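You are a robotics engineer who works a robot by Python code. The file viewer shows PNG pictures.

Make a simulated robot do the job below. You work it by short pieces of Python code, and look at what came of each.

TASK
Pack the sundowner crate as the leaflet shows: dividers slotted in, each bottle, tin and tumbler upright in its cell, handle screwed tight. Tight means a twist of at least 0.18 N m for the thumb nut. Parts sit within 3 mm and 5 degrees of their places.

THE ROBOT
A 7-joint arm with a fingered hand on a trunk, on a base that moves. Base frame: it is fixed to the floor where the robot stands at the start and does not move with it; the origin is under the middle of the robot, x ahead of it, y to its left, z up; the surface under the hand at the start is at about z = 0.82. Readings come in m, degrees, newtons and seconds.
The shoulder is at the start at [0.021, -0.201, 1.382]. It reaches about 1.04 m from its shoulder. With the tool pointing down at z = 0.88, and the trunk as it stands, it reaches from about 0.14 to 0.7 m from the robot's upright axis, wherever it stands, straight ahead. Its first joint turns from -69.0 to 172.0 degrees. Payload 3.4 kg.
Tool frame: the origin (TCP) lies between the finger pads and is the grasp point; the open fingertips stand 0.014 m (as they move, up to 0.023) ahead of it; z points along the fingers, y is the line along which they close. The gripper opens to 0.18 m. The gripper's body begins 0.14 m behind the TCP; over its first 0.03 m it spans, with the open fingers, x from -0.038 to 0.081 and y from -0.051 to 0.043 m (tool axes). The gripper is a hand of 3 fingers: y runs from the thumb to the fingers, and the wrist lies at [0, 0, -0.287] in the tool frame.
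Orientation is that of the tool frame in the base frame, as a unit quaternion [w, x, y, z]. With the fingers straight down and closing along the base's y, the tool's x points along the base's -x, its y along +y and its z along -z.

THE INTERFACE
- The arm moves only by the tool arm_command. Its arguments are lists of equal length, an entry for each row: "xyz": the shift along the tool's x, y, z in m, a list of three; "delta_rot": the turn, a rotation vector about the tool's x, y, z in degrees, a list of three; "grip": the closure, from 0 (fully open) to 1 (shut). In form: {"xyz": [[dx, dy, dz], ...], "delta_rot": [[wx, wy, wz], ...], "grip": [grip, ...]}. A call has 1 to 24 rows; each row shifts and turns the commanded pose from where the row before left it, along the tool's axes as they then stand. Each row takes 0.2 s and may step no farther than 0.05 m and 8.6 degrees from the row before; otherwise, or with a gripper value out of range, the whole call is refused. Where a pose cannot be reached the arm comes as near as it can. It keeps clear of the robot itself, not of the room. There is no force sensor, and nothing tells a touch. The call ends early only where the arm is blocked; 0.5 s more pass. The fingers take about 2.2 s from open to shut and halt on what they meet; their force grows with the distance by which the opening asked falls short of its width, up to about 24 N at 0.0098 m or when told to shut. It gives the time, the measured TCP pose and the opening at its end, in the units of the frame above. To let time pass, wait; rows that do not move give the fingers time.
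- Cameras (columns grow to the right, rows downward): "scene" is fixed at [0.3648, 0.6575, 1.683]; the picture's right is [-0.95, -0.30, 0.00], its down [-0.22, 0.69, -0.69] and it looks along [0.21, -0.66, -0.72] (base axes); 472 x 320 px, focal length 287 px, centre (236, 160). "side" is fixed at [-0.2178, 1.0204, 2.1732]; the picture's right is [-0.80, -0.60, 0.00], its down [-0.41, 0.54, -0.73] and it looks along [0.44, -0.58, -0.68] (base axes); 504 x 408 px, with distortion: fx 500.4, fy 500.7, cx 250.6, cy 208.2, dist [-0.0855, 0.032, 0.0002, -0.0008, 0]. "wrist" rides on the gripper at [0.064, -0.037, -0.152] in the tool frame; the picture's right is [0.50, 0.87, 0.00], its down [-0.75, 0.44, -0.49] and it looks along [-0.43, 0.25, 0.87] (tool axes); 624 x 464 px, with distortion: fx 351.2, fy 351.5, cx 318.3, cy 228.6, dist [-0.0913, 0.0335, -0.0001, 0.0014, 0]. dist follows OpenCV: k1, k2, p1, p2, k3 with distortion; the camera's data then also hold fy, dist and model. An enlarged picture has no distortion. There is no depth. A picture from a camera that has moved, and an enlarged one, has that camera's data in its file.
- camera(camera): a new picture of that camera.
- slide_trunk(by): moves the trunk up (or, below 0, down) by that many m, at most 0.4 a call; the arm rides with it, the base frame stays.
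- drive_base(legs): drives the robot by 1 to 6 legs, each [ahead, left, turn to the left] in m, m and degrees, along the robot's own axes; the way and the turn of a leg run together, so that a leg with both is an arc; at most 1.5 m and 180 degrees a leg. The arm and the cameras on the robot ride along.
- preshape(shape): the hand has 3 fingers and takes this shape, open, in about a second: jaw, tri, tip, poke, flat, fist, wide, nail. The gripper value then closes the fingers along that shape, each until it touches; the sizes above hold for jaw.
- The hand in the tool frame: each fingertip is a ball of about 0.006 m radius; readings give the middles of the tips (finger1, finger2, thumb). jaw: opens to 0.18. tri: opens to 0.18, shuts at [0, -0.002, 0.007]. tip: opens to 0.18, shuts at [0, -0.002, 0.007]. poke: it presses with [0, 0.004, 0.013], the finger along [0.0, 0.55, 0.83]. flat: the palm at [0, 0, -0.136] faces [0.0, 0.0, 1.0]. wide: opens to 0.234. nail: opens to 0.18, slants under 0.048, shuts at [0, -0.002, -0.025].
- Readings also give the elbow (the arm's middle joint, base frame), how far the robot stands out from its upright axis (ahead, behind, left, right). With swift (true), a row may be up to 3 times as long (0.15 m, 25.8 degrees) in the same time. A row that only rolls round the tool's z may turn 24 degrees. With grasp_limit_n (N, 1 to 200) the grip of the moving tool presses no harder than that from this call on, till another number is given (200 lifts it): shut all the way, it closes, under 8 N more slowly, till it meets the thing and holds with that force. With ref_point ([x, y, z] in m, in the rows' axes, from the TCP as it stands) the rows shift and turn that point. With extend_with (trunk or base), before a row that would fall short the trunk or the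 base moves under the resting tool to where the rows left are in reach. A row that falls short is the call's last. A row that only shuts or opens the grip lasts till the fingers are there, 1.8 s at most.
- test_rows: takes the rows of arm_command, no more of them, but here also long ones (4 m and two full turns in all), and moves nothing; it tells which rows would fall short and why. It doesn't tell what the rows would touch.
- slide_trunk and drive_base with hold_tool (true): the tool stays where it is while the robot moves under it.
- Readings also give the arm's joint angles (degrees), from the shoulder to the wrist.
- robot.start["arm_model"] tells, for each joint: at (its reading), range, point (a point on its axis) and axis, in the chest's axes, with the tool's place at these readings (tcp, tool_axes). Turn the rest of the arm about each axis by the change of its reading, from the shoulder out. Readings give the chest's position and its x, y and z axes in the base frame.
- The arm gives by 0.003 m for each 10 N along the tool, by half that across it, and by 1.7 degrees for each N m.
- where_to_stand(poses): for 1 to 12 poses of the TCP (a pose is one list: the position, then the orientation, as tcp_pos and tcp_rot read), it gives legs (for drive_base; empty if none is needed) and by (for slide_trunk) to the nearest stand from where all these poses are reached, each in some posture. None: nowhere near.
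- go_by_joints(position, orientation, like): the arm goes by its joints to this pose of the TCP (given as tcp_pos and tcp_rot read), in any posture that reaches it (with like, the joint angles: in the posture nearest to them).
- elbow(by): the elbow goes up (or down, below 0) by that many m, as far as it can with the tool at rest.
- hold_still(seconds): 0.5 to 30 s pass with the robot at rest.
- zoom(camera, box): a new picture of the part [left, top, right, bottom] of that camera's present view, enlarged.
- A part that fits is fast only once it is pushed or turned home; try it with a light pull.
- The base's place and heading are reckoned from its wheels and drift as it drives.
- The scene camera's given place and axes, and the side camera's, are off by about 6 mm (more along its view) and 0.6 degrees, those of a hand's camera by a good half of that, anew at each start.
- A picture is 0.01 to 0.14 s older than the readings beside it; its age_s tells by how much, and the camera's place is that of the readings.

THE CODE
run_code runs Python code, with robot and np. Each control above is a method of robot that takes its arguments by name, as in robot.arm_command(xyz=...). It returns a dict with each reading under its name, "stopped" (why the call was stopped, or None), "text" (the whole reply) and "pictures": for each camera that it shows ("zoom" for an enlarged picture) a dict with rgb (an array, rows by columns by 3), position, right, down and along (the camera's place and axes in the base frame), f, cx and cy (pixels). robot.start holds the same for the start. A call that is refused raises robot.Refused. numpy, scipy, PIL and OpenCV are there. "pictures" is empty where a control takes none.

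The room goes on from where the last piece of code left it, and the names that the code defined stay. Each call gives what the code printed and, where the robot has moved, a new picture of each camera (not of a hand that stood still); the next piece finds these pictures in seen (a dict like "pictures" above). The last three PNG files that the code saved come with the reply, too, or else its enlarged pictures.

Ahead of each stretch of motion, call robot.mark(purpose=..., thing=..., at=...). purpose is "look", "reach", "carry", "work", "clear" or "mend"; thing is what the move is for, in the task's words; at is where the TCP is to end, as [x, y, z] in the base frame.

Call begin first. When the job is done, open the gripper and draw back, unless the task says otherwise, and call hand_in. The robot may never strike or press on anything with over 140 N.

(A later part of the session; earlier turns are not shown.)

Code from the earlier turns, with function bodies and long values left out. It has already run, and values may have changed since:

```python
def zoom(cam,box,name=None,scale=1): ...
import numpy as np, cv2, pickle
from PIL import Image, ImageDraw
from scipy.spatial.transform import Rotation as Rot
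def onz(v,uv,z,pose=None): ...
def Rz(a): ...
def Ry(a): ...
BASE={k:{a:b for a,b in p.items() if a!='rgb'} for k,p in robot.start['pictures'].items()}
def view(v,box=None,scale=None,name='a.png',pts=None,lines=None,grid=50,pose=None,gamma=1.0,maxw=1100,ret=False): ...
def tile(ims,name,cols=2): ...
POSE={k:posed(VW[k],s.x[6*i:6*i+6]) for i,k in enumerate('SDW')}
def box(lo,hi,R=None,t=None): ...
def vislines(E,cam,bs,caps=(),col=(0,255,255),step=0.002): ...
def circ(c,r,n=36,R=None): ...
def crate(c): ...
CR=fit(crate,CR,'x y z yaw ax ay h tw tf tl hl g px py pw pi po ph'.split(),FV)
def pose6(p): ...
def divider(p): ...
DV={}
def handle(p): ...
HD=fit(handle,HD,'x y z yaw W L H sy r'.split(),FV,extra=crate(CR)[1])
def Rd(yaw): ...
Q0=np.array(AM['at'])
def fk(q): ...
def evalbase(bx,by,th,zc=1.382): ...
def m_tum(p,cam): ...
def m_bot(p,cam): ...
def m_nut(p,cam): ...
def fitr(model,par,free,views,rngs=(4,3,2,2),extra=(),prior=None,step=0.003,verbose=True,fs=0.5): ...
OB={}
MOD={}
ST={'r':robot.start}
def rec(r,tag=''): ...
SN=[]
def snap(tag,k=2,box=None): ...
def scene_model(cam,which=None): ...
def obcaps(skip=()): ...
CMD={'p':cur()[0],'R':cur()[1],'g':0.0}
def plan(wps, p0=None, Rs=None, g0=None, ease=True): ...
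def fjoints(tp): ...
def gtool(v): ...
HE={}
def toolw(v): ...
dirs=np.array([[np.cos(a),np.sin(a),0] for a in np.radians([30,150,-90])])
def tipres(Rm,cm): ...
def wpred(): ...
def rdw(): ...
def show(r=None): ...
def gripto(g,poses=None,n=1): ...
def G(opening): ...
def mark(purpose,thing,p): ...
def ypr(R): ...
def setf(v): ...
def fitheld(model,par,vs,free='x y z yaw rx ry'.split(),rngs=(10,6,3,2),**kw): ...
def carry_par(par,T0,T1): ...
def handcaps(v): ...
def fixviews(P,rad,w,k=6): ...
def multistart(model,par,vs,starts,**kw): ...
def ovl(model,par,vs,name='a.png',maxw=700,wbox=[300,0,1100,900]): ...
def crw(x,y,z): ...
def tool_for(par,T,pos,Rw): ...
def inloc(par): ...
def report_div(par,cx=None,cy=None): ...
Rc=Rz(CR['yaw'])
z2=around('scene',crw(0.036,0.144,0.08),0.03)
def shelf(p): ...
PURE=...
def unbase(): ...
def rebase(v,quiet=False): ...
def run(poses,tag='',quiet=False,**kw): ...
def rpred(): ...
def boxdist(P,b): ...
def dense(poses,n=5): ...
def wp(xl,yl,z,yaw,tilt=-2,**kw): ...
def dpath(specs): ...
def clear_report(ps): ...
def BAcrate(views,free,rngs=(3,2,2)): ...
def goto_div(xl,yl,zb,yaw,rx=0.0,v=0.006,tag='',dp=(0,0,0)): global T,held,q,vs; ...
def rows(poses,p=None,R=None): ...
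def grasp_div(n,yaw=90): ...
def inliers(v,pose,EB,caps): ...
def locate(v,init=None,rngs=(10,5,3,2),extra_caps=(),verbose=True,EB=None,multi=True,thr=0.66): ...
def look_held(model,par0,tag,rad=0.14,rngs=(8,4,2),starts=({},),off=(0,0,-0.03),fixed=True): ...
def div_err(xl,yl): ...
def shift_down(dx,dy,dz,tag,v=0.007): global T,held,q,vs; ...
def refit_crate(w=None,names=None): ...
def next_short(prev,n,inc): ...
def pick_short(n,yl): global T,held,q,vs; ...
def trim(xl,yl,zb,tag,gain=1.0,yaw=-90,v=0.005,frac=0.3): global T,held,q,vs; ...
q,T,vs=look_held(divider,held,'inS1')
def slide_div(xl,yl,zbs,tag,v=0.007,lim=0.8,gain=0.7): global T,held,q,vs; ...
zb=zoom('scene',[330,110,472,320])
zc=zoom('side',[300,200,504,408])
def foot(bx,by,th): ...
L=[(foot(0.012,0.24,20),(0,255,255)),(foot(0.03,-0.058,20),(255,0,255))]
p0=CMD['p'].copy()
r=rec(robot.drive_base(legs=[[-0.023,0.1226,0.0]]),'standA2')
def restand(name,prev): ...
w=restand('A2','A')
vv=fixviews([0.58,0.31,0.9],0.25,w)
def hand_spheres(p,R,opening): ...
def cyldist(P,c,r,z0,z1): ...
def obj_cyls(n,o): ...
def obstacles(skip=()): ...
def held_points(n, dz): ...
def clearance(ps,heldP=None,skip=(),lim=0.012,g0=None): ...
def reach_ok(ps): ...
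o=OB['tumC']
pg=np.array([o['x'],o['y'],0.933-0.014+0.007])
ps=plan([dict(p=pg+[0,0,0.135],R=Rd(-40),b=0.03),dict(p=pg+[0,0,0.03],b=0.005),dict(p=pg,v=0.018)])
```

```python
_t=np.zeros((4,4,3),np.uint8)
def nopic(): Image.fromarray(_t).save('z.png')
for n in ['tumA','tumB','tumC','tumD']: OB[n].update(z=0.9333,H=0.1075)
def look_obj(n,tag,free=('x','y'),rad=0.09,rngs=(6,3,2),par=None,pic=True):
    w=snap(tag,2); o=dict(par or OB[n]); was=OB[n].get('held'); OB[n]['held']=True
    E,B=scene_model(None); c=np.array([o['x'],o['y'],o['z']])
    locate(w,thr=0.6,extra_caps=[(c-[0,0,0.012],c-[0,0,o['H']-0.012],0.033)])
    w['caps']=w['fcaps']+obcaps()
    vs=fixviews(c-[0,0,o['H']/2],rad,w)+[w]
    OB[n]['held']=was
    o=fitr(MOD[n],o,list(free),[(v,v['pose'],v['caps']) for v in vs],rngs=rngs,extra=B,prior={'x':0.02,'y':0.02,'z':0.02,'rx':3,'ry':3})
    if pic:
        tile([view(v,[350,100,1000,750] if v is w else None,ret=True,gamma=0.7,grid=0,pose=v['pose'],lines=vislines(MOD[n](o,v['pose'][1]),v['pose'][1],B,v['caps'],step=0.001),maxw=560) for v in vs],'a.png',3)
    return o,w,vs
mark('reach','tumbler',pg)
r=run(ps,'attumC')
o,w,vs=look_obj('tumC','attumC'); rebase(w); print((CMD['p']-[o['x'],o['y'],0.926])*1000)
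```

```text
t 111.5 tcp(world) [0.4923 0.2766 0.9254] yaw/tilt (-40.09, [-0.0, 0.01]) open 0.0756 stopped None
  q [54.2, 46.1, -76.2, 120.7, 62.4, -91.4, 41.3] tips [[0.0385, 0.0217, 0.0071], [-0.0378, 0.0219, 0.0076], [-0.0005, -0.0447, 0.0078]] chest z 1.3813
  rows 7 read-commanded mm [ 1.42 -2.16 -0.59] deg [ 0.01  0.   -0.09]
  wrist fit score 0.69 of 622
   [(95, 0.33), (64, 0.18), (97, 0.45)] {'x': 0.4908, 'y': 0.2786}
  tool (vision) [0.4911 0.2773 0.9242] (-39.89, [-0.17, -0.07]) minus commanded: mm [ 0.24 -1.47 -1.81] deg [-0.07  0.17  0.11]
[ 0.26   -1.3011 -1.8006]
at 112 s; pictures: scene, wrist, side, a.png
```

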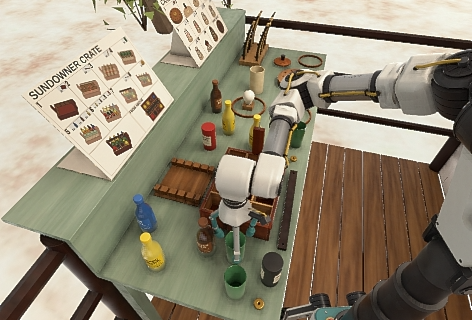

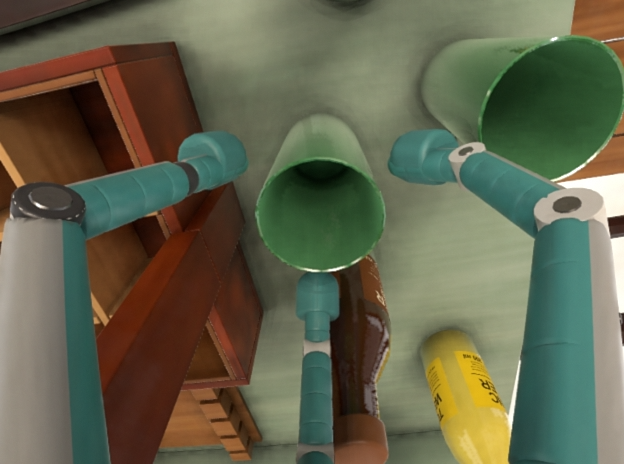

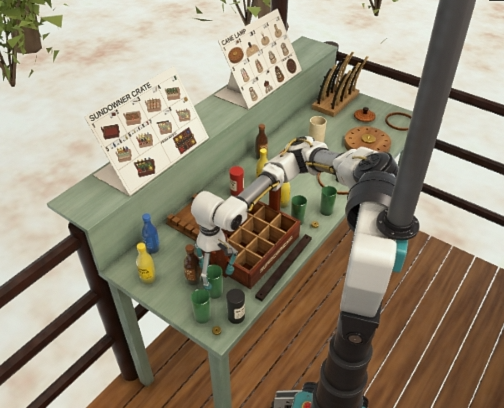

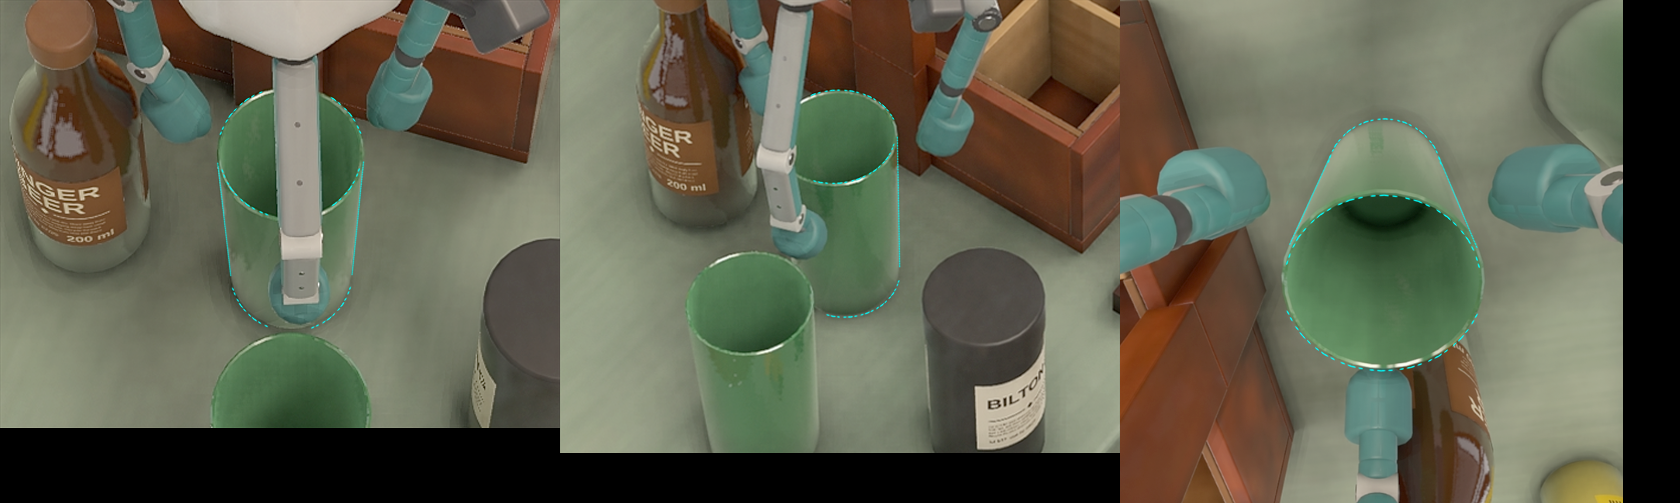

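```python
def grip_obj(n,o,force):
    p=np.array([o['x'],o['y'],CMD['p'][2]]); op=(1-CMD['g'])*0.18
    ps=[(p,CMD['R'],G(op-0.004))]; ps+=gripto(1.0,ps)
    r=run(ps,'grip'+n,grasp_limit_n=force); ST['heldopen']=r['opening']+0.003
    tp=np.array(r['fingertips']); print('  tip radii',np.hypot(tp[:,0],tp[:,1]))
    OB[n]['held']=True; return o['z']-p[2]
dz=grip_obj('tumC',o,14)
def cell(i,j): return crw((-0.072,0,0.072)[i]+0.0003,(-0.108,-0.036,0.036,0.108)[j],0)
p0=CMD['p'].copy(); c=cell(1,3); zh=0.917+OB['tumC']['H']-dz
ps=plan([dict(p=p0+[0,0,0.02],v=0.015,b=0.005),dict(p=[p0[0]-0.004,p0[1],zh+0.012],v=0.035,b=0.02),dict(p=[0.450,0.232,zh+0.014],R=Rd(-20),b=0.02,v=0.035),dict(p=[0.452,0.152,zh+0.014],R=Rd(0.5),b=0.025,v=0.035),dict(p=[c[0]-0.012,c[1]-0.005,zh+0.01],b=0.01,v=0.03),dict(p=[c[0],c[1],zh],v=0.015)])
HP=held_points('tumC',dz); clearance(ps,HP); reach_ok(ps); nopic()
```

```text
t 113.2 tcp(world) [0.4918 0.2778 0.9237] yaw/tilt (-40.09, [-0.0, 0.01]) open 0.0518 stopped None
  q [54.1, 45.8, -76.3, 120.6, 62.2, -91.5, 41.4] tips [[0.0267, 0.0171, 0.0068], [-0.028, 0.0156, 0.0072], [0.0, -0.0303, 0.0062]] chest z 1.3813
  rows 2 read-commanded mm [ 1.19 -2.25 -2.29] deg [ 0.01  0.   -0.09]
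  tip radii [0.0317 0.0321 0.0303]
  rows 13 clearance mm (row): {'hand-post+1': (10.0, 7), 'part-post+1': (8.4, 12), 'hand-brB': (10.4, 0)}
at 113 s; pictures: scene, wrist, side
```

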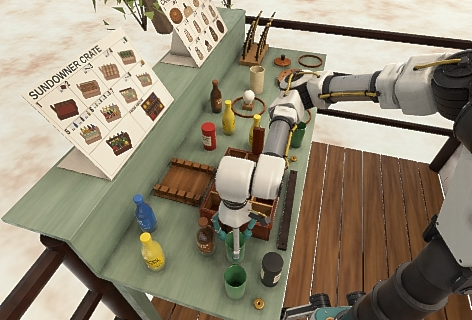

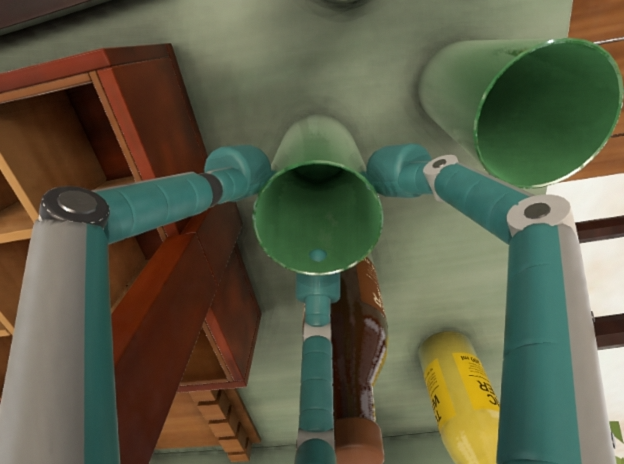

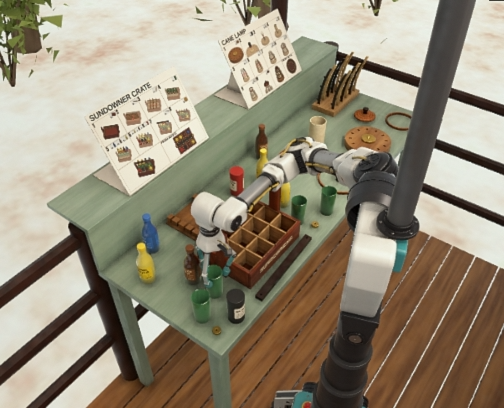

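```python
def hover_look(n,dz,tag):
    # part's pose expected from the tool's pose
    o=dict(OB[n]); p,R=rdw(); top=CMD['p']+CMD['R']@[0,0,-dz]
    o.update(x=top[0],y=top[1],z=top[2],rx=0.0,ry=0.0)
    o,w,vs=look_obj(n,tag,free=('x','y','z','rx','ry'),par=o,rngs=(10,6,3,2),rad=0.1); rebase(w)
    R,t=pose6(dict(yaw=0,**o)); print('  top local',(Rc.T@(t-crw(0,0,0))*1000).round(1),'foot local',(Rc.T@(t+R@[0,0,-o['H']]-crw(0,0,0))*1000).round(1),'tilt',round(o['rx'],2),round(o['ry'],2))
    return o
mark('carry','tumbler',[c[0],c[1],0.935])
r=run(ps,'hovertumC')
o=hover_look('tumC',dz,'hovertumC')
```

```text
t 116.3 tcp(world) [0.5217 0.1526 1.0172] yaw/tilt (0.11, [-0.0, -0.22]) open 0.0517 stopped None
  q [60.0, 65.0, -69.0, 128.2, 76.0, -92.9, -9.5] tips [[0.0272, 0.0157, 0.0071], [-0.0273, 0.0159, 0.0069], [-0.0002, -0.0318, 0.0077]] chest z 1.3798
  rows 13 read-commanded mm [ 0.72 -3.01  0.  ] deg [-0.29  0.17 -0.28]
  wrist fit score 0.80 of 1437
   [(39, 0.45), (60, 0.48), (69, 0.29)] {'x': 0.5215, 'y': 0.1535, 'z': 1.0269, 'rx': -0.4398, 'ry': -0.8599}
  tool (vision) [0.5227 0.154  1.0164] (0.17, [-0.15, -0.29]) minus commanded: mm [ 1.78 -1.61 -0.79] deg [-0.36  0.32 -0.22]
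  top local [  0.6 107.4 201.1] foot local [  2.2 106.6  93.7] tilt -0.44 -0.86
at 116 s; pictures: scene, wrist, side, a.png
```

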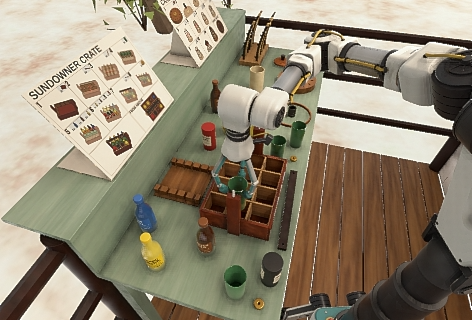

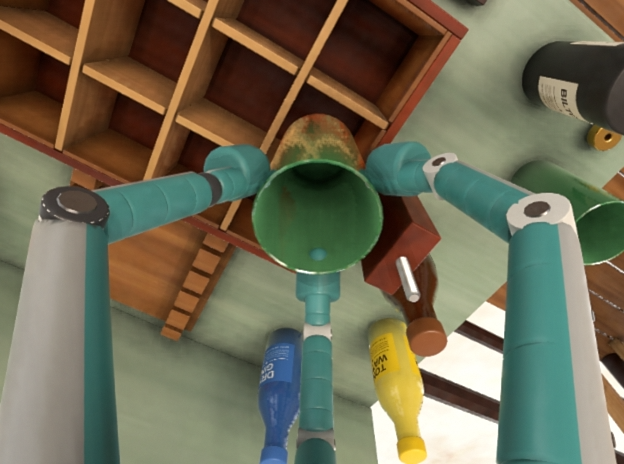

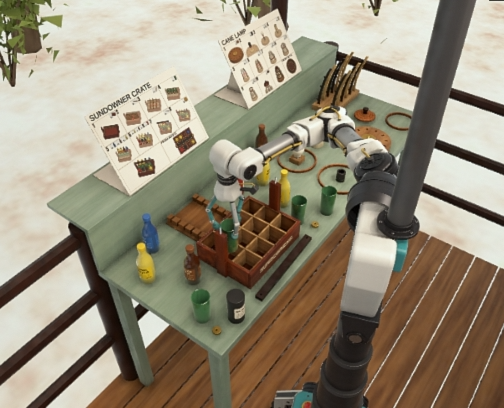

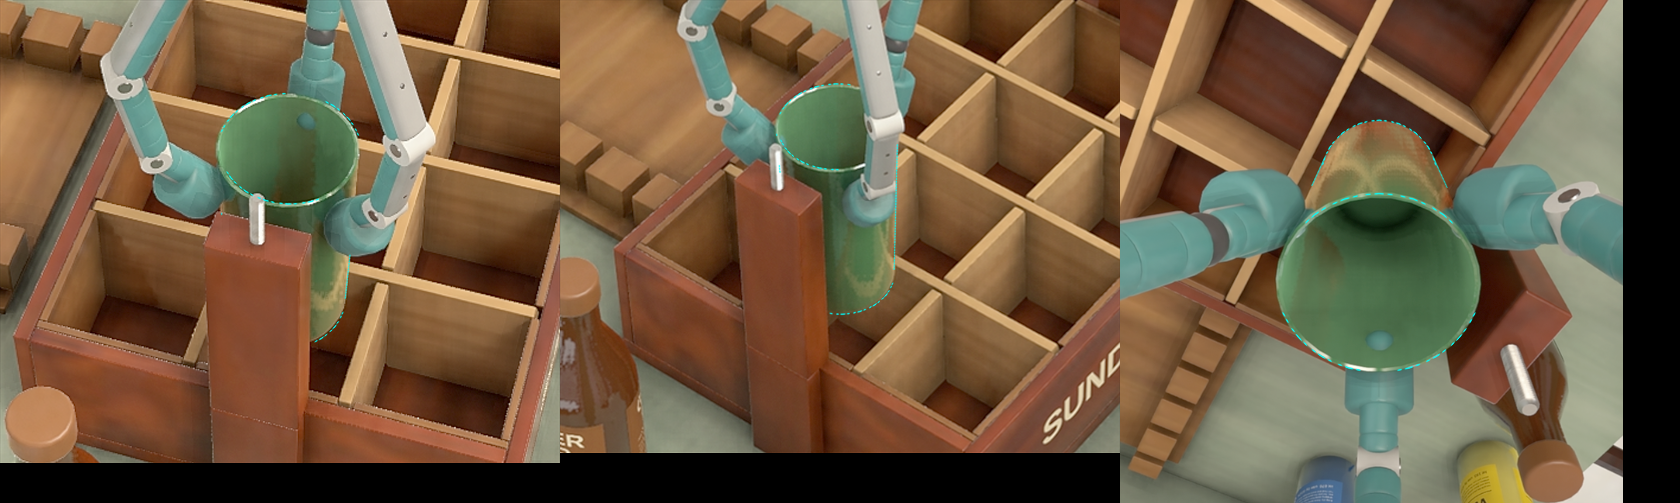

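```python
def set_down(n,o,c,dz,tag,wfit=0.5,press=0.0006):
    R,t=pose6(dict(yaw=0,**o)); f1=t+R@[0,0,-o['H']]; f2=CMD['p']+CMD['R']@[0,0,o['H']-dz]
    f=wfit*f1+(1-wfit)*f2; p0=CMD['p'].copy(); d=np.array([c[0]-f[0],c[1]-f[1],CR['z']+0.010-f[2]-press])
    ps=plan([dict(p=p0+d*[1,1,0]+[0,0,-0.008],v=0.012,b=0.003),dict(p=p0+d+[0,0,0.008],v=0.025,b=0.003),dict(p=p0+d,v=0.006)])
    r=run(ps,tag,quiet=True)
    o2=dict(o); o2.update(x=c[0],y=c[1],z=CR['z']+0.010+o['H'],rx=0.0,ry=0.0)
    o2,w,vs=look_obj(n,tag,free=('x','y','z'),par=o2,rngs=(8,4,2),rad=0.08); rebase(w)
    print('  top local',(Rc.T@(np.array([o2['x'],o2['y'],o2['z']])-crw(0,0,0))*1000).round(1),'tool local',(Rc.T@(CMD['p']-crw(0,0,0))*1000).round(1),'cell',(Rc.T@(c-crw(0,0,0))*1000).round(1))
    return o2
o2=set_down('tumC',o,c,dz,'downtumC')
```

```text
wrist fit score 0.72 of 1157
   [(14, 0.4), (10, 0.46), (54, 0.26)] {'x': 0.5198, 'y': 0.1535, 'z': 0.9431}
  tool (vision) [0.5201 0.1545 0.9328] (0.14, [-0.03, -0.34]) minus commanded: mm [ 0.79 -2.03 -0.86] deg [-0.41  0.2  -0.24]
  top local [ -1.1 107.5 117.3] tool local [ -0.8 108.5 107. ] cell [  0.3 108.    0. ]
at 118 s; pictures: scene, wrist, side, a.png
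```

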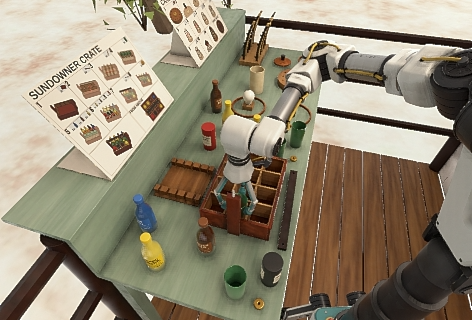

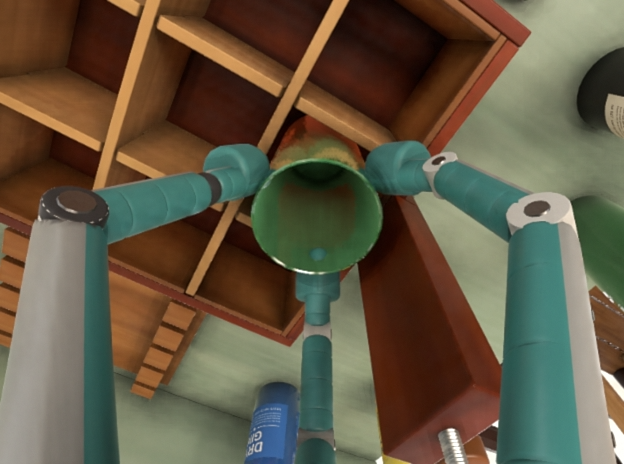

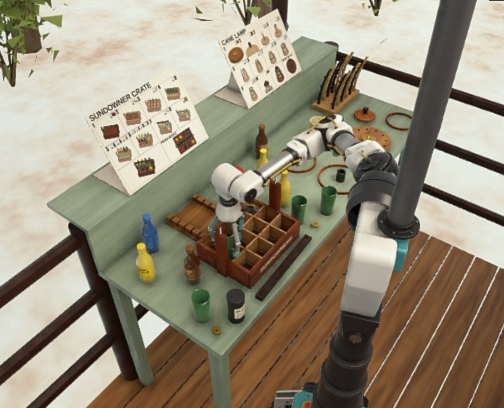

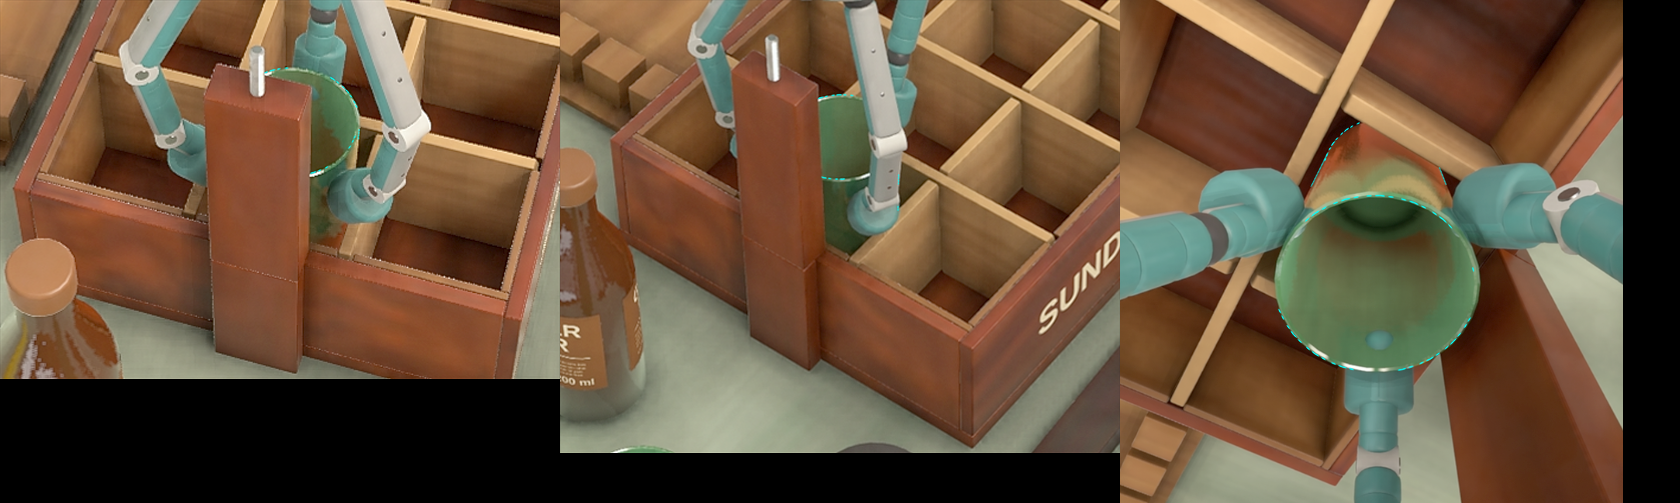

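```python
OB['tumC']={**o2,'held':False}
def release(n,opening,tag=None):
    r=run(gripto(G(opening)),'rel'+n,quiet=True); unbase()
o=OB['tumD']; pg=np.array([o['x'],o['y'],0.927]); p0=PURE['p'].copy()
def approach(wps,g0):
    sv=dict(CMD); unbase(); CMD['g']=g0
    ps=plan(wps); clearance(ps); ok=reach_ok(ps); CMD.update(sv); return ps,ok
wps=[dict(p=p0+[0,0,0.05],v=0.03,b=0.012),dict(p=[0.44,0.152,0.992],b=0.025),dict(p=[0.437,0.26,0.992],R=Rd(-10),b=0.03),dict(p=pg+[0,0,0.055],R=Rd(-30),g=G(0.076),b=0.02),dict(p=pg,v=0.022)]
ps,ok=approach(wps,G(0.068)); nopic()
```

```text
rows 12 clearance mm (row): {'hand-post+1': (-2.5, 3), 'hand-tumC': (1.8, 0), 'hand-tumD': (8.8, 10)}
at 118 s; pictures: scene, wrist, side
```

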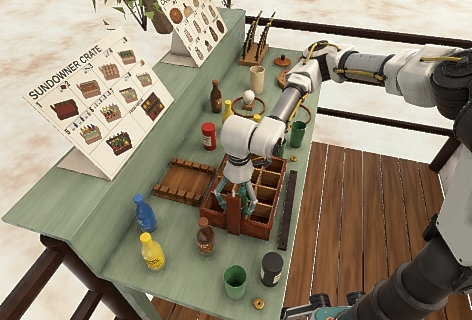

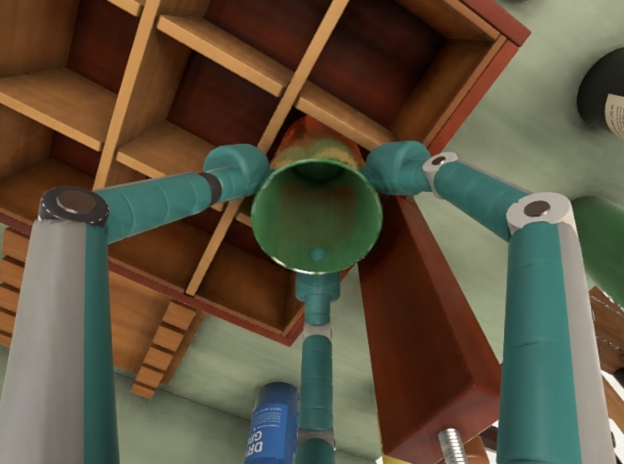

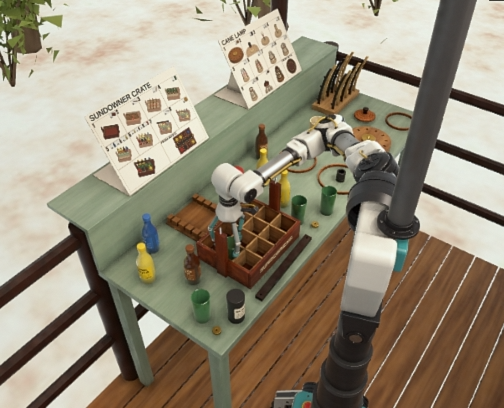

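```python
PURE['p']=PURE['p']+np.array([0.6,-1.4,-1.0])/1000; PURE['R']=Rot.from_rotvec(np.radians([-0.15,0.15,-0.1])).as_matrix()@PURE['R']
p0=PURE['p'].copy()
wps=[dict(p=p0+[0,0,0.03],v=0.025,b=0.005),dict(p=[p0[0],p0[1],1.085],b=0.02),dict(p=[0.485,0.26,1.08],R=Rd(-15),b=0.04),dict(p=pg+[0,0,0.06],R=Rd(-30),g=G(0.076),b=0.025),dict(p=pg,v=0.022)]
ps,ok=approach(wps,G(0.070))
def go_next(prev,opening,wps,n,thing,prevthing,pg,minclear=0.003):
    sv=dict(CMD); unbase(); CMD['g']=G(opening); ps=plan(wps); res=clearance(ps); ok=reach_ok(ps); CMD.update(sv)
    bad={k:v for k,v in res.items() if v[0]<minclear*1000 and not(k=='hand-'+prev and v[0]>0.5)}
    if bad or not ok: print('NOT MOVED',bad); return None
    mark('clear',prevthing,CMD['p']+[0,0,0.05]); release(prev,opening)
    mark('reach',thing,pg); r=run(plan(wps),'at'+n)
    o,w,vs=look_obj(n,'at'+n); rebase(w); print('  off centre mm',((CMD['p']-[o['x'],o['y'],pg[2]])*1000).round(1))
    return o
o=go_next('tumC',0.070,wps,'tumD','tumbler','tumbler',pg)
```

```text
rows 13 clearance mm (row): {'hand-tumC': (4.2, 0), 'hand-tumD': (8.8, 11)}
  rows 13 clearance mm (row): {'hand-tumC': (4.2, 0), 'hand-tumD': (8.8, 11)}
t 122.0 tcp(world) [0.459  0.376  0.9276] yaw/tilt (-29.9, [0.11, -0.02]) open 0.0755 stopped None
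  q [58.1, 32.6, -80.6, 116.4, 61.9, -94.3, 40.4] tips [[0.0378, 0.0216, 0.0072], [-0.0381, 0.0225, 0.007], [0.0004, -0.0436, 0.0067]] chest z 1.3792
  rows 13 read-commanded mm [-0.85 -1.18  0.61] deg [-0.02 -0.11  0.1 ]
  wrist fit score 0.76 of 140
   [(53, 0.46), (80, 0.48), (103, 0.53)] {'x': 0.4597, 'y': 0.377}
  tool (vision) [0.4573 0.3769 0.9273] (-29.67, [0.2, -0.04]) minus commanded: mm [-2.56 -0.23  0.28] deg [-0.04 -0.2   0.33]
  off centre mm [-2.4 -0.1  0.3]
at 122 s; pictures: scene, wrist, side, a.png
```

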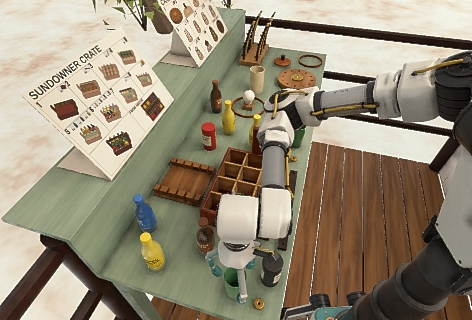

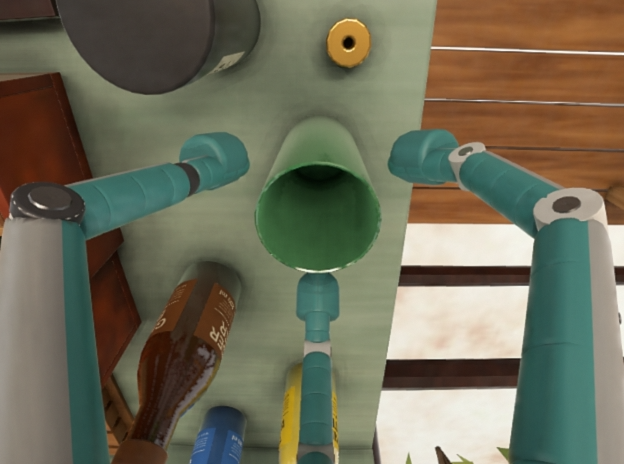

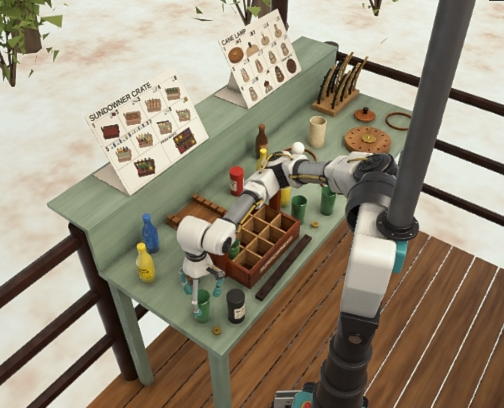

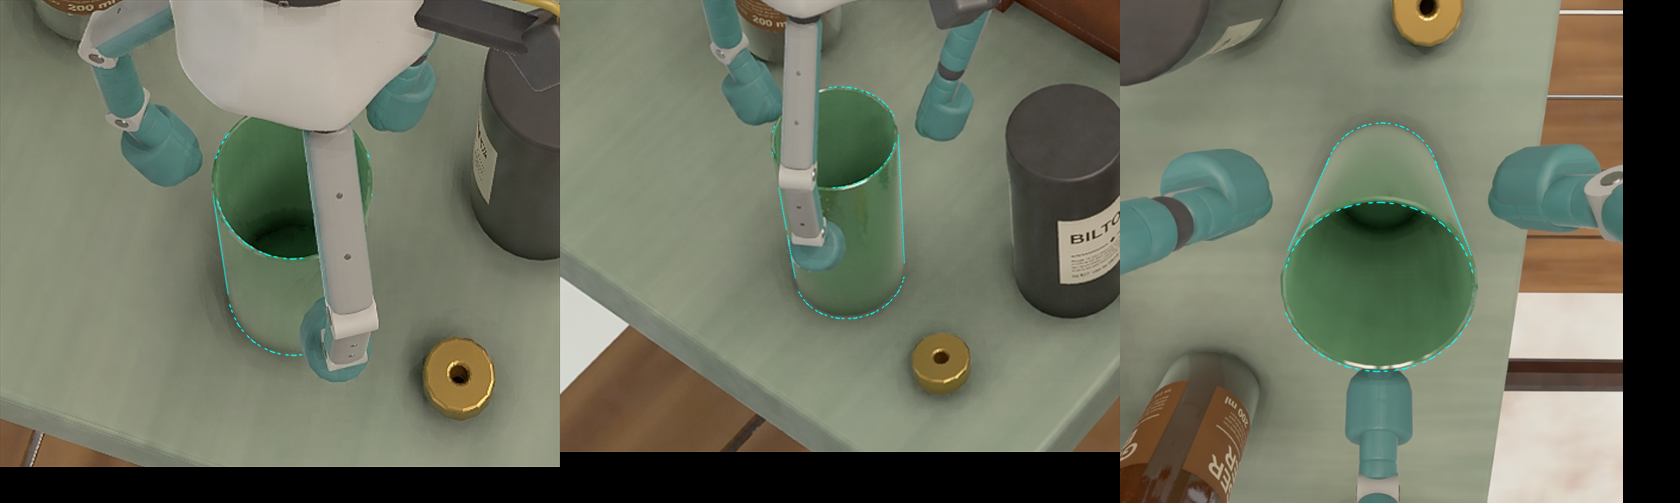

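```python
def wrist_xy(n,o):
    w=SN[-1]; o1=fitr(MOD[n],o,['x','y'],[(w,w['pose'],w['fcaps'])],rngs=(6,3,2),extra=scene_model(None)[1],verbose=False,prior={'x':0.02,'y':0.02})
    print('  wrist-only off centre mm',((CMD['p'][:2]-[o1['x'],o1['y']])*1000).round(1)); return {**o,'x':(o1['x']*2+o['x'])/3,'y':(o1['y']*2+o['y'])/3}
def carry(n,thing,wps,dz,c,minclear=0.005):
    unbase(); ps=plan(wps); HP=held_points(n,dz); res=clearance(ps,HP); ok=reach_ok(ps)
    bad={k:v for k,v in res.items() if v[0]<minclear*1000}
    if bad or not ok: print('NOT MOVED',bad); nopic(); return None
    mark('carry',thing,[c[0],c[1],CR['z']+0.01+OB[n]['H']-dz]); r=run(ps,'hover'+n)
    assert r['opening']>ST['heldopen']-0.008,'lost?'
    return hover_look(n,dz,'hover'+n)
o=wrist_xy('tumD',o); dz=grip_obj('tumD',o,14)
p0=PURE['p'].copy(); c=cell(1,2); zh=0.917+OB['tumD']['H']-dz
wps=[dict(p=p0+[0,0,0.02],v=0.015,b=0.005),dict(p=[p0[0],p0[1]-0.01,zh+0.012],v=0.035,b=0.03),dict(p=[0.452,0.24,zh+0.012],R=Rd(-15),b=0.02),dict(p=[0.452,0.085,zh+0.012],R=Rd(0.5),b=0.03,v=0.04),dict(p=[c[0]-0.01,c[1]-0.003,zh+0.009],b=0.01,v=0.03),dict(p=[c[0],c[1],zh],v=0.015)]
o=carry('tumD','tumbler',wps,dz,c)
```

```text
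wrist-only off centre mm [-2.1 -0.1]
t 123.9 tcp(world) [0.4619 0.3764 0.9281] yaw/tilt (-29.9, [0.25, 0.06]) open 0.052 stopped None
  q [58.1, 32.6, -80.5, 116.0, 61.9, -94.1, 40.0] tips [[0.0271, 0.0162, 0.007], [-0.0272, 0.0169, 0.0064], [-0.0003, -0.0313, 0.0061]] chest z 1.3792
  rows 2 read-commanded mm [-0.13 -0.93  1.11] deg [ 0.06 -0.25  0.1 ]
  tip radii [0.0316 0.032  0.0313]
  rows 14 clearance mm (row): {'hand-post+1': (9.2, 7)}
t 127.2 tcp(world) [0.5199 0.0804 1.0168] yaw/tilt (0.34, [0.11, -0.34]) open 0.0525 stopped None
  q [56.8, 75.4, -67.2, 129.8, 77.4, -88.2, -17.3] tips [[0.0271, 0.0162, 0.007], [-0.0279, 0.0157, 0.0069], [0.0, -0.0312, 0.0074]] chest z 1.3814
  rows 14 read-commanded mm [-2.01 -1.72 -1.68] deg [-0.34 -0.11 -0.16]
  wrist fit score 0.74 of 1872
   [(69, 0.18), (75, 0.34), (69, 0.27)] {'x': 0.5212, 'y': 0.0824, 'z': 1.0238, 'rx': -1.1718, 'ry': 0.2387}
  tool (vision) [0.5214 0.0821 1.0167] (0.36, [-0.06, -0.27]) minus commanded: mm [-0.52  0.03 -1.8 ] deg [-0.27  0.06 -0.14]
  top local [ -0.4  36.3 198. ] foot local [-0.8 34.1 90.6] tilt -1.17 0.24
at 127 s; pictures: scene, wrist, side, a.png
```

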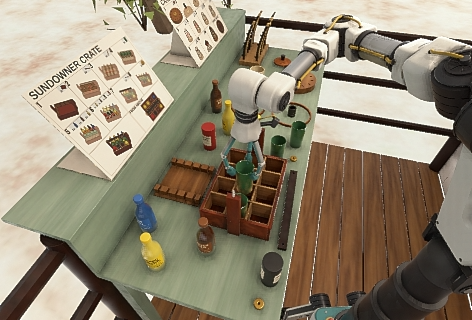

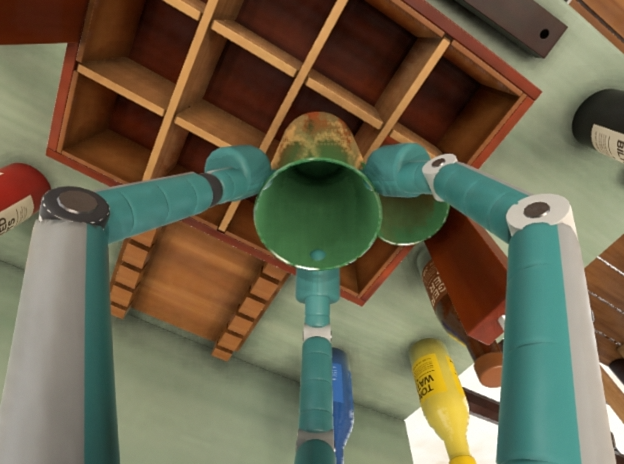

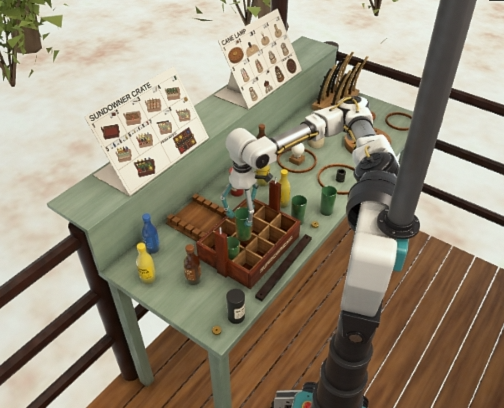

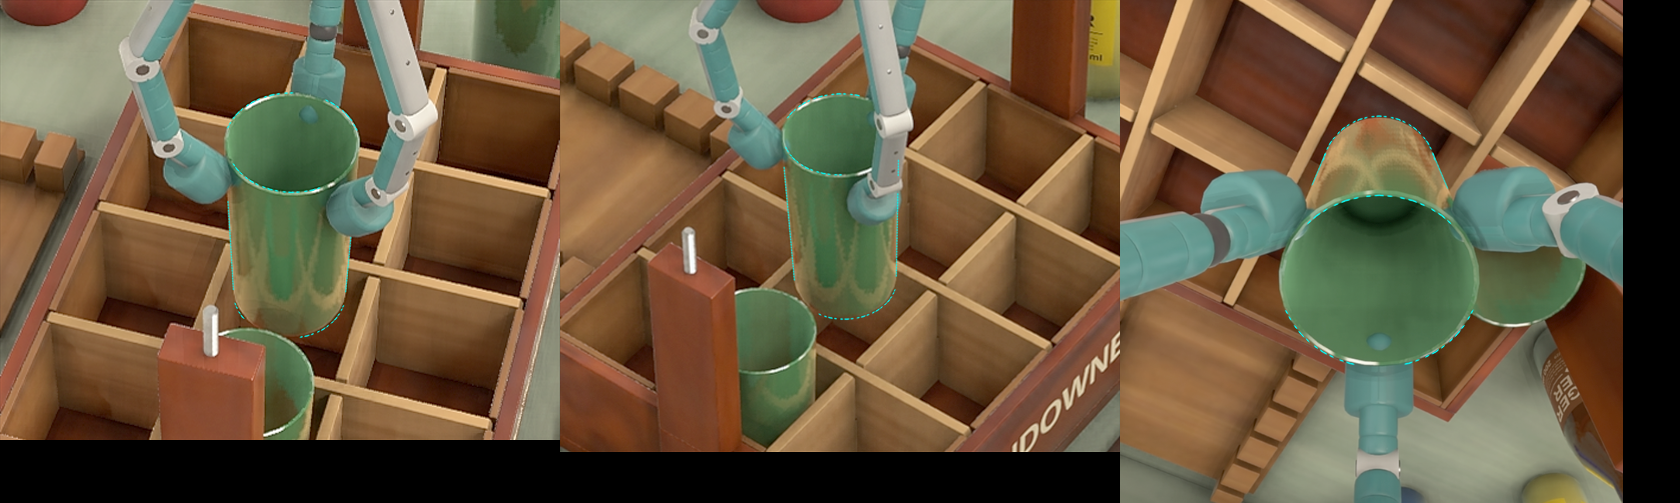

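```python
o2=set_down('tumD',o,c,dz,'downtumD')
print(o2)
```

```text
wrist fit score 0.68 of 1522
   [(21, 0.57), (18, 0.97), (29, 0.33)] {'x': 0.5219, 'y': 0.0815, 'z': 0.9439}
  tool (vision) [0.5222 0.0836 0.9367] (0.34, [-0.04, -0.29]) minus commanded: mm [-0.54  0.36 -1.15] deg [-0.29  0.04 -0.16]
  top local [  0.3  35.5 118.1] tool local [  0.6  37.5 111. ] cell [ 0.3 36.   0. ]
{'r': 0.029237277742403135, 'rb': 0.02650519045590427, 'H': 0.1075, 'x': 0.5218637488403977, 'y': 0.08154532742399817, 'z': 0.9439064847672537, 'name': 'tumD', 'held': True, 'rx': 0.0, 'ry': 0.0}
at 129 s; pictures: scene, wrist, side, a.png
```

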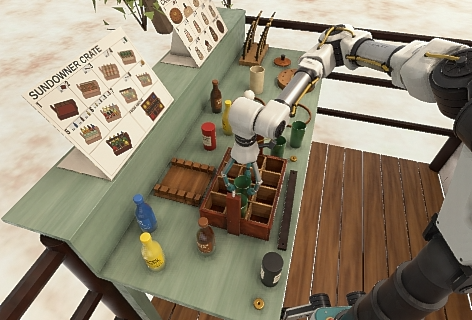

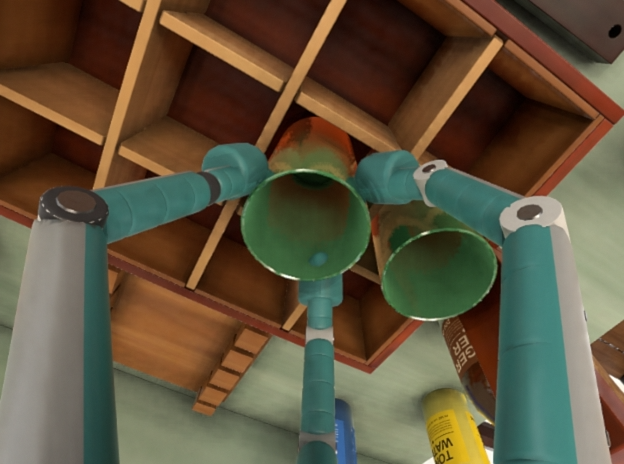

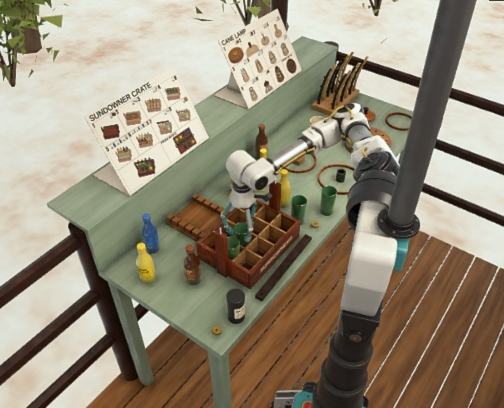

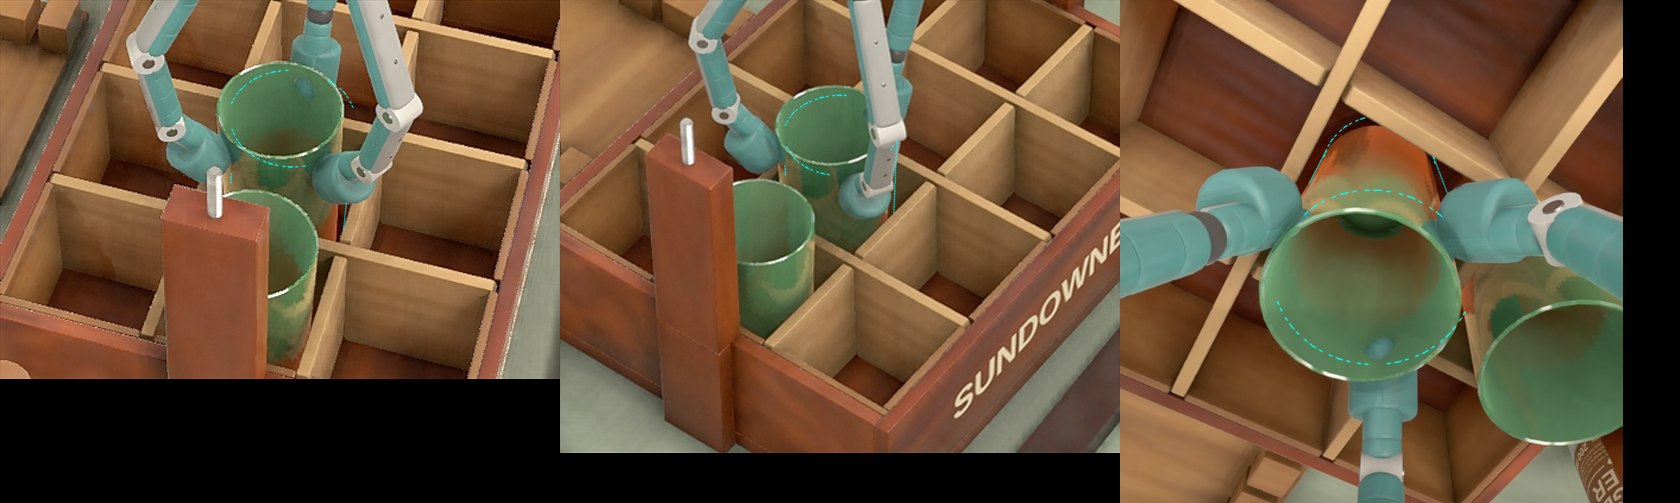

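```python
import inspect
for z0 in (0.950,):
    par=dict(o2); par.update(z=z0)
    o3,w,vs=look_obj('tumD','chkD',free=('x','y','z','rx','ry'),par=par,rngs=(14,8,4,2),rad=0.08)
    R,t=pose6(dict(yaw=0,**o3)); print('  top local',(Rc.T@(t-crw(0,0,0))*1000).round(1),'foot local',(Rc.T@(t+R@[0,0,-o3['H']]-crw(0,0,0))*1000).round(1),'tilt',round(o3['rx'],2),round(o3['ry'],2))
print(OB['tumC'],OB['tumD'],OB['tumA'],OB['tumB'])
```

```text
wrist fit score 0.69 of 1507
   [(37, 0.25), (33, 0.35), (54, 0.19)] {'x': 0.5274, 'y': 0.0807, 'z': 0.9482, 'rx': 0.5459, 'ry': 1.4655}
  top local [  5.8  34.5 122.4] foot local [ 3.1 35.6 14.9] tilt 0.55 1.47
{'r': 0.02932946897255381, 'rb': 0.02662396446927271, 'H': 0.1075, 'x': 0.5197560940395426, 'y': 0.15353771002993702, 'z': 0.9431094646993453, 'name': 'tumC', 'held': False, 'rx': 0.0, 'ry': 0.0} {'r': 0.029237277742403135, 'rb': 0.02650519045590427, 'H': 0.1075, 'x': 0.4598220611693249, 'y': 0.3771360316262323, 'z': 0.9333, 'name': 'tumD', 'held': True} {'r': 0.02864822681211549, 'rb': 0.02486885115985295, 'H': 0.1075, 'x': 0.395321621371252, 'y': -0.2840846357565161, 'z': 0.9333, 'name': 'tumA'} {'r': 0.028468827993600895, 'rb': 0.024791916078586274, 'H': 0.1075, 'x': 0.4568141649457499, 'y': -0.1708697362576563, 'z': 0.9333, 'name': 'tumB'}
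at 129 s; pictures: a.png
```

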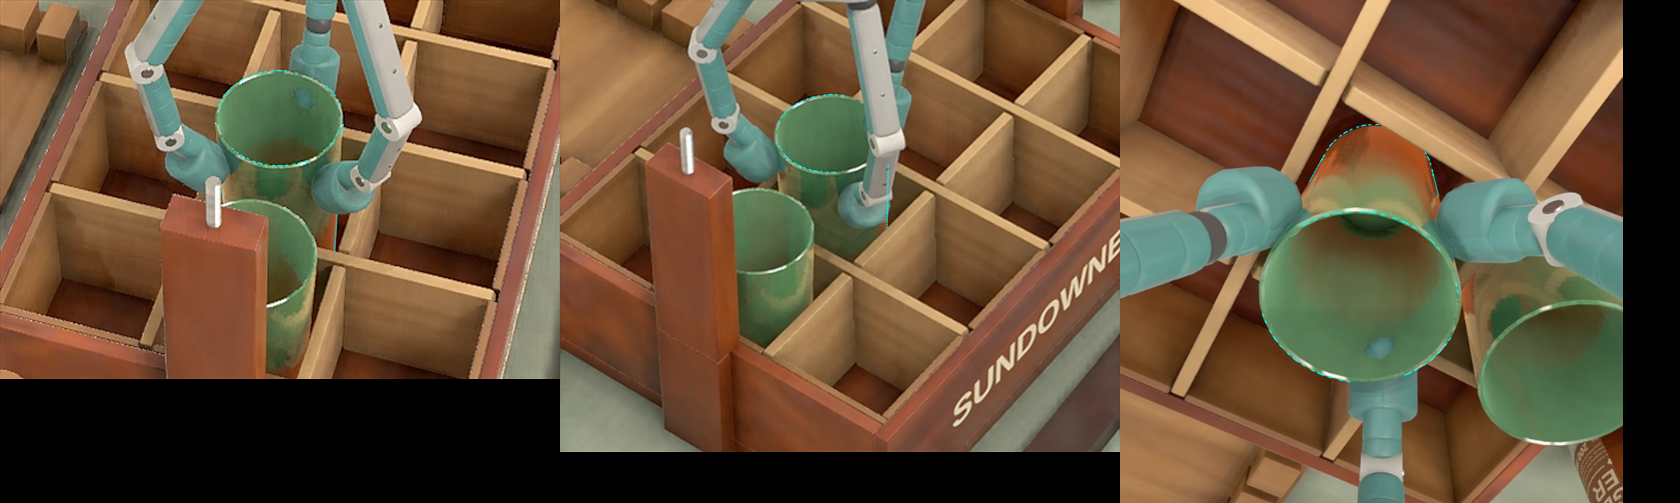

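```python
print([ (s.get('tag')) for s in SN[-5:]], SN[-1].keys())
wh=SN[-3]
tile([view(wh,[350,100,1000,750],ret=True,gamma=0.6,grid=0,maxw=800),view(SN[-1],[350,100,1000,750],ret=True,gamma=0.6,grid=0,maxw=800)],'a.png',2)
```

```text
['downtumC', 'attumD', 'hovertumD', 'downtumD', 'chkD'] dict_keys(['rgb', 'position', 'right', 'down', 'along', 'f', 'cx', 'cy', 'cam', 'tag', 'tcp', 'Rt', 'tips', 'q', 'stand', 'caps', '_f', 'pose', 'fcaps', 'score'])
at 129 s; pictures: a.png
```

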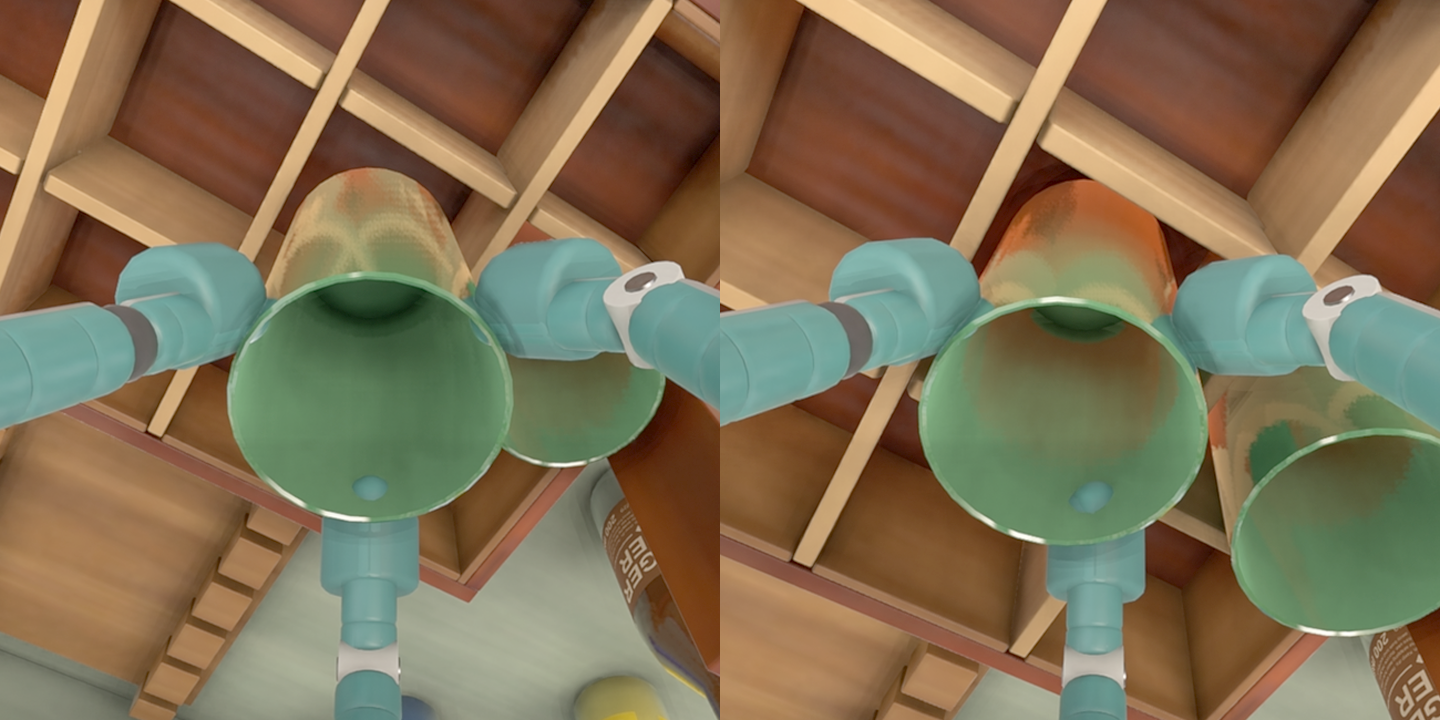

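```python
rebase(w)
R,t=pose6(dict(yaw=0,**o3)); f=t+R@[0,0,-o3['H']]
p0=CMD['p'].copy(); d=np.array([c[0]-f[0]-0.0005,c[1]-f[1],CR['z']+0.010-f[2]-0.0008]); print(d)
ps=[(p0+d*[0.7,0.7,0.1],CMD['R'],1.0),(p0+d*[1,1,0.5],CMD['R'],1.0),(p0+d,CMD['R'],1.0)]
r=run(ps,'down2tumD'); print(r['fingertips'])
par=dict(o3); par.update(x=o3['x']+d[0],y=o3['y']+d[1],z=o3['z']+d[2])
o3,w,vs=look_obj('tumD','down2D',free=('x','y','z','rx','ry'),par=par,rngs=(14,8,4,2),rad=0.08); rebase(w)
R,t=pose6(dict(yaw=0,**o3)); print('  top local',(Rc.T@(t-crw(0,0,0))*1000).round(1),'foot local',(Rc.T@(t+R@[0,0,-o3['H']]-crw(0,0,0))*1000).round(1),'tilt',round(o3['rx'],2),round(o3['ry'],2))
```

```text
tool (vision) [0.5222 0.0836 0.9367] (0.34, [-0.04, -0.29]) minus commanded: mm [-0.54  0.36 -1.15] deg [-0.29  0.04 -0.16]
[-0.0033  0.0004 -0.0057]
t 130.0 tcp(world) [0.5179 0.083  0.9331] yaw/tilt (0.34, [-0.0, -0.11]) open 0.0525 stopped None
  q [50.2, 72.7, -73.5, 125.3, 67.6, -79.2, -17.2] tips [[0.0212, 0.0135, 0.0054], [-0.0287, 0.0174, 0.0075], [0.0007, -0.0345, 0.0076]] chest z 1.384
  rows 3 read-commanded mm [-1.58 -0.67  0.95] deg [-0.11  0.   -0.16]
[[0.0212, 0.0135, 0.0054], [-0.0287, 0.0174, 0.0075], [0.0007, -0.0345, 0.0076]]
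  wrist fit score 0.66 of 1534
   [(33, 0.2), (26, 0.15), (54, 0.22)] {'x': 0.524, 'y': 0.0812, 'z': 0.944, 'rx': 0.2103, 'ry': 1.2916}
  tool (vision) [0.5181 0.085  0.9325] (0.35, [-0.04, -0.07]) minus commanded: mm [-1.35  1.33  0.31] deg [-0.07  0.04 -0.15]
  top local [  2.4  35.  118.2] foot local [-0.1 35.5 10.8] tilt 0.21 1.29
at 130 s; pictures: scene, wrist, side, a.png
```

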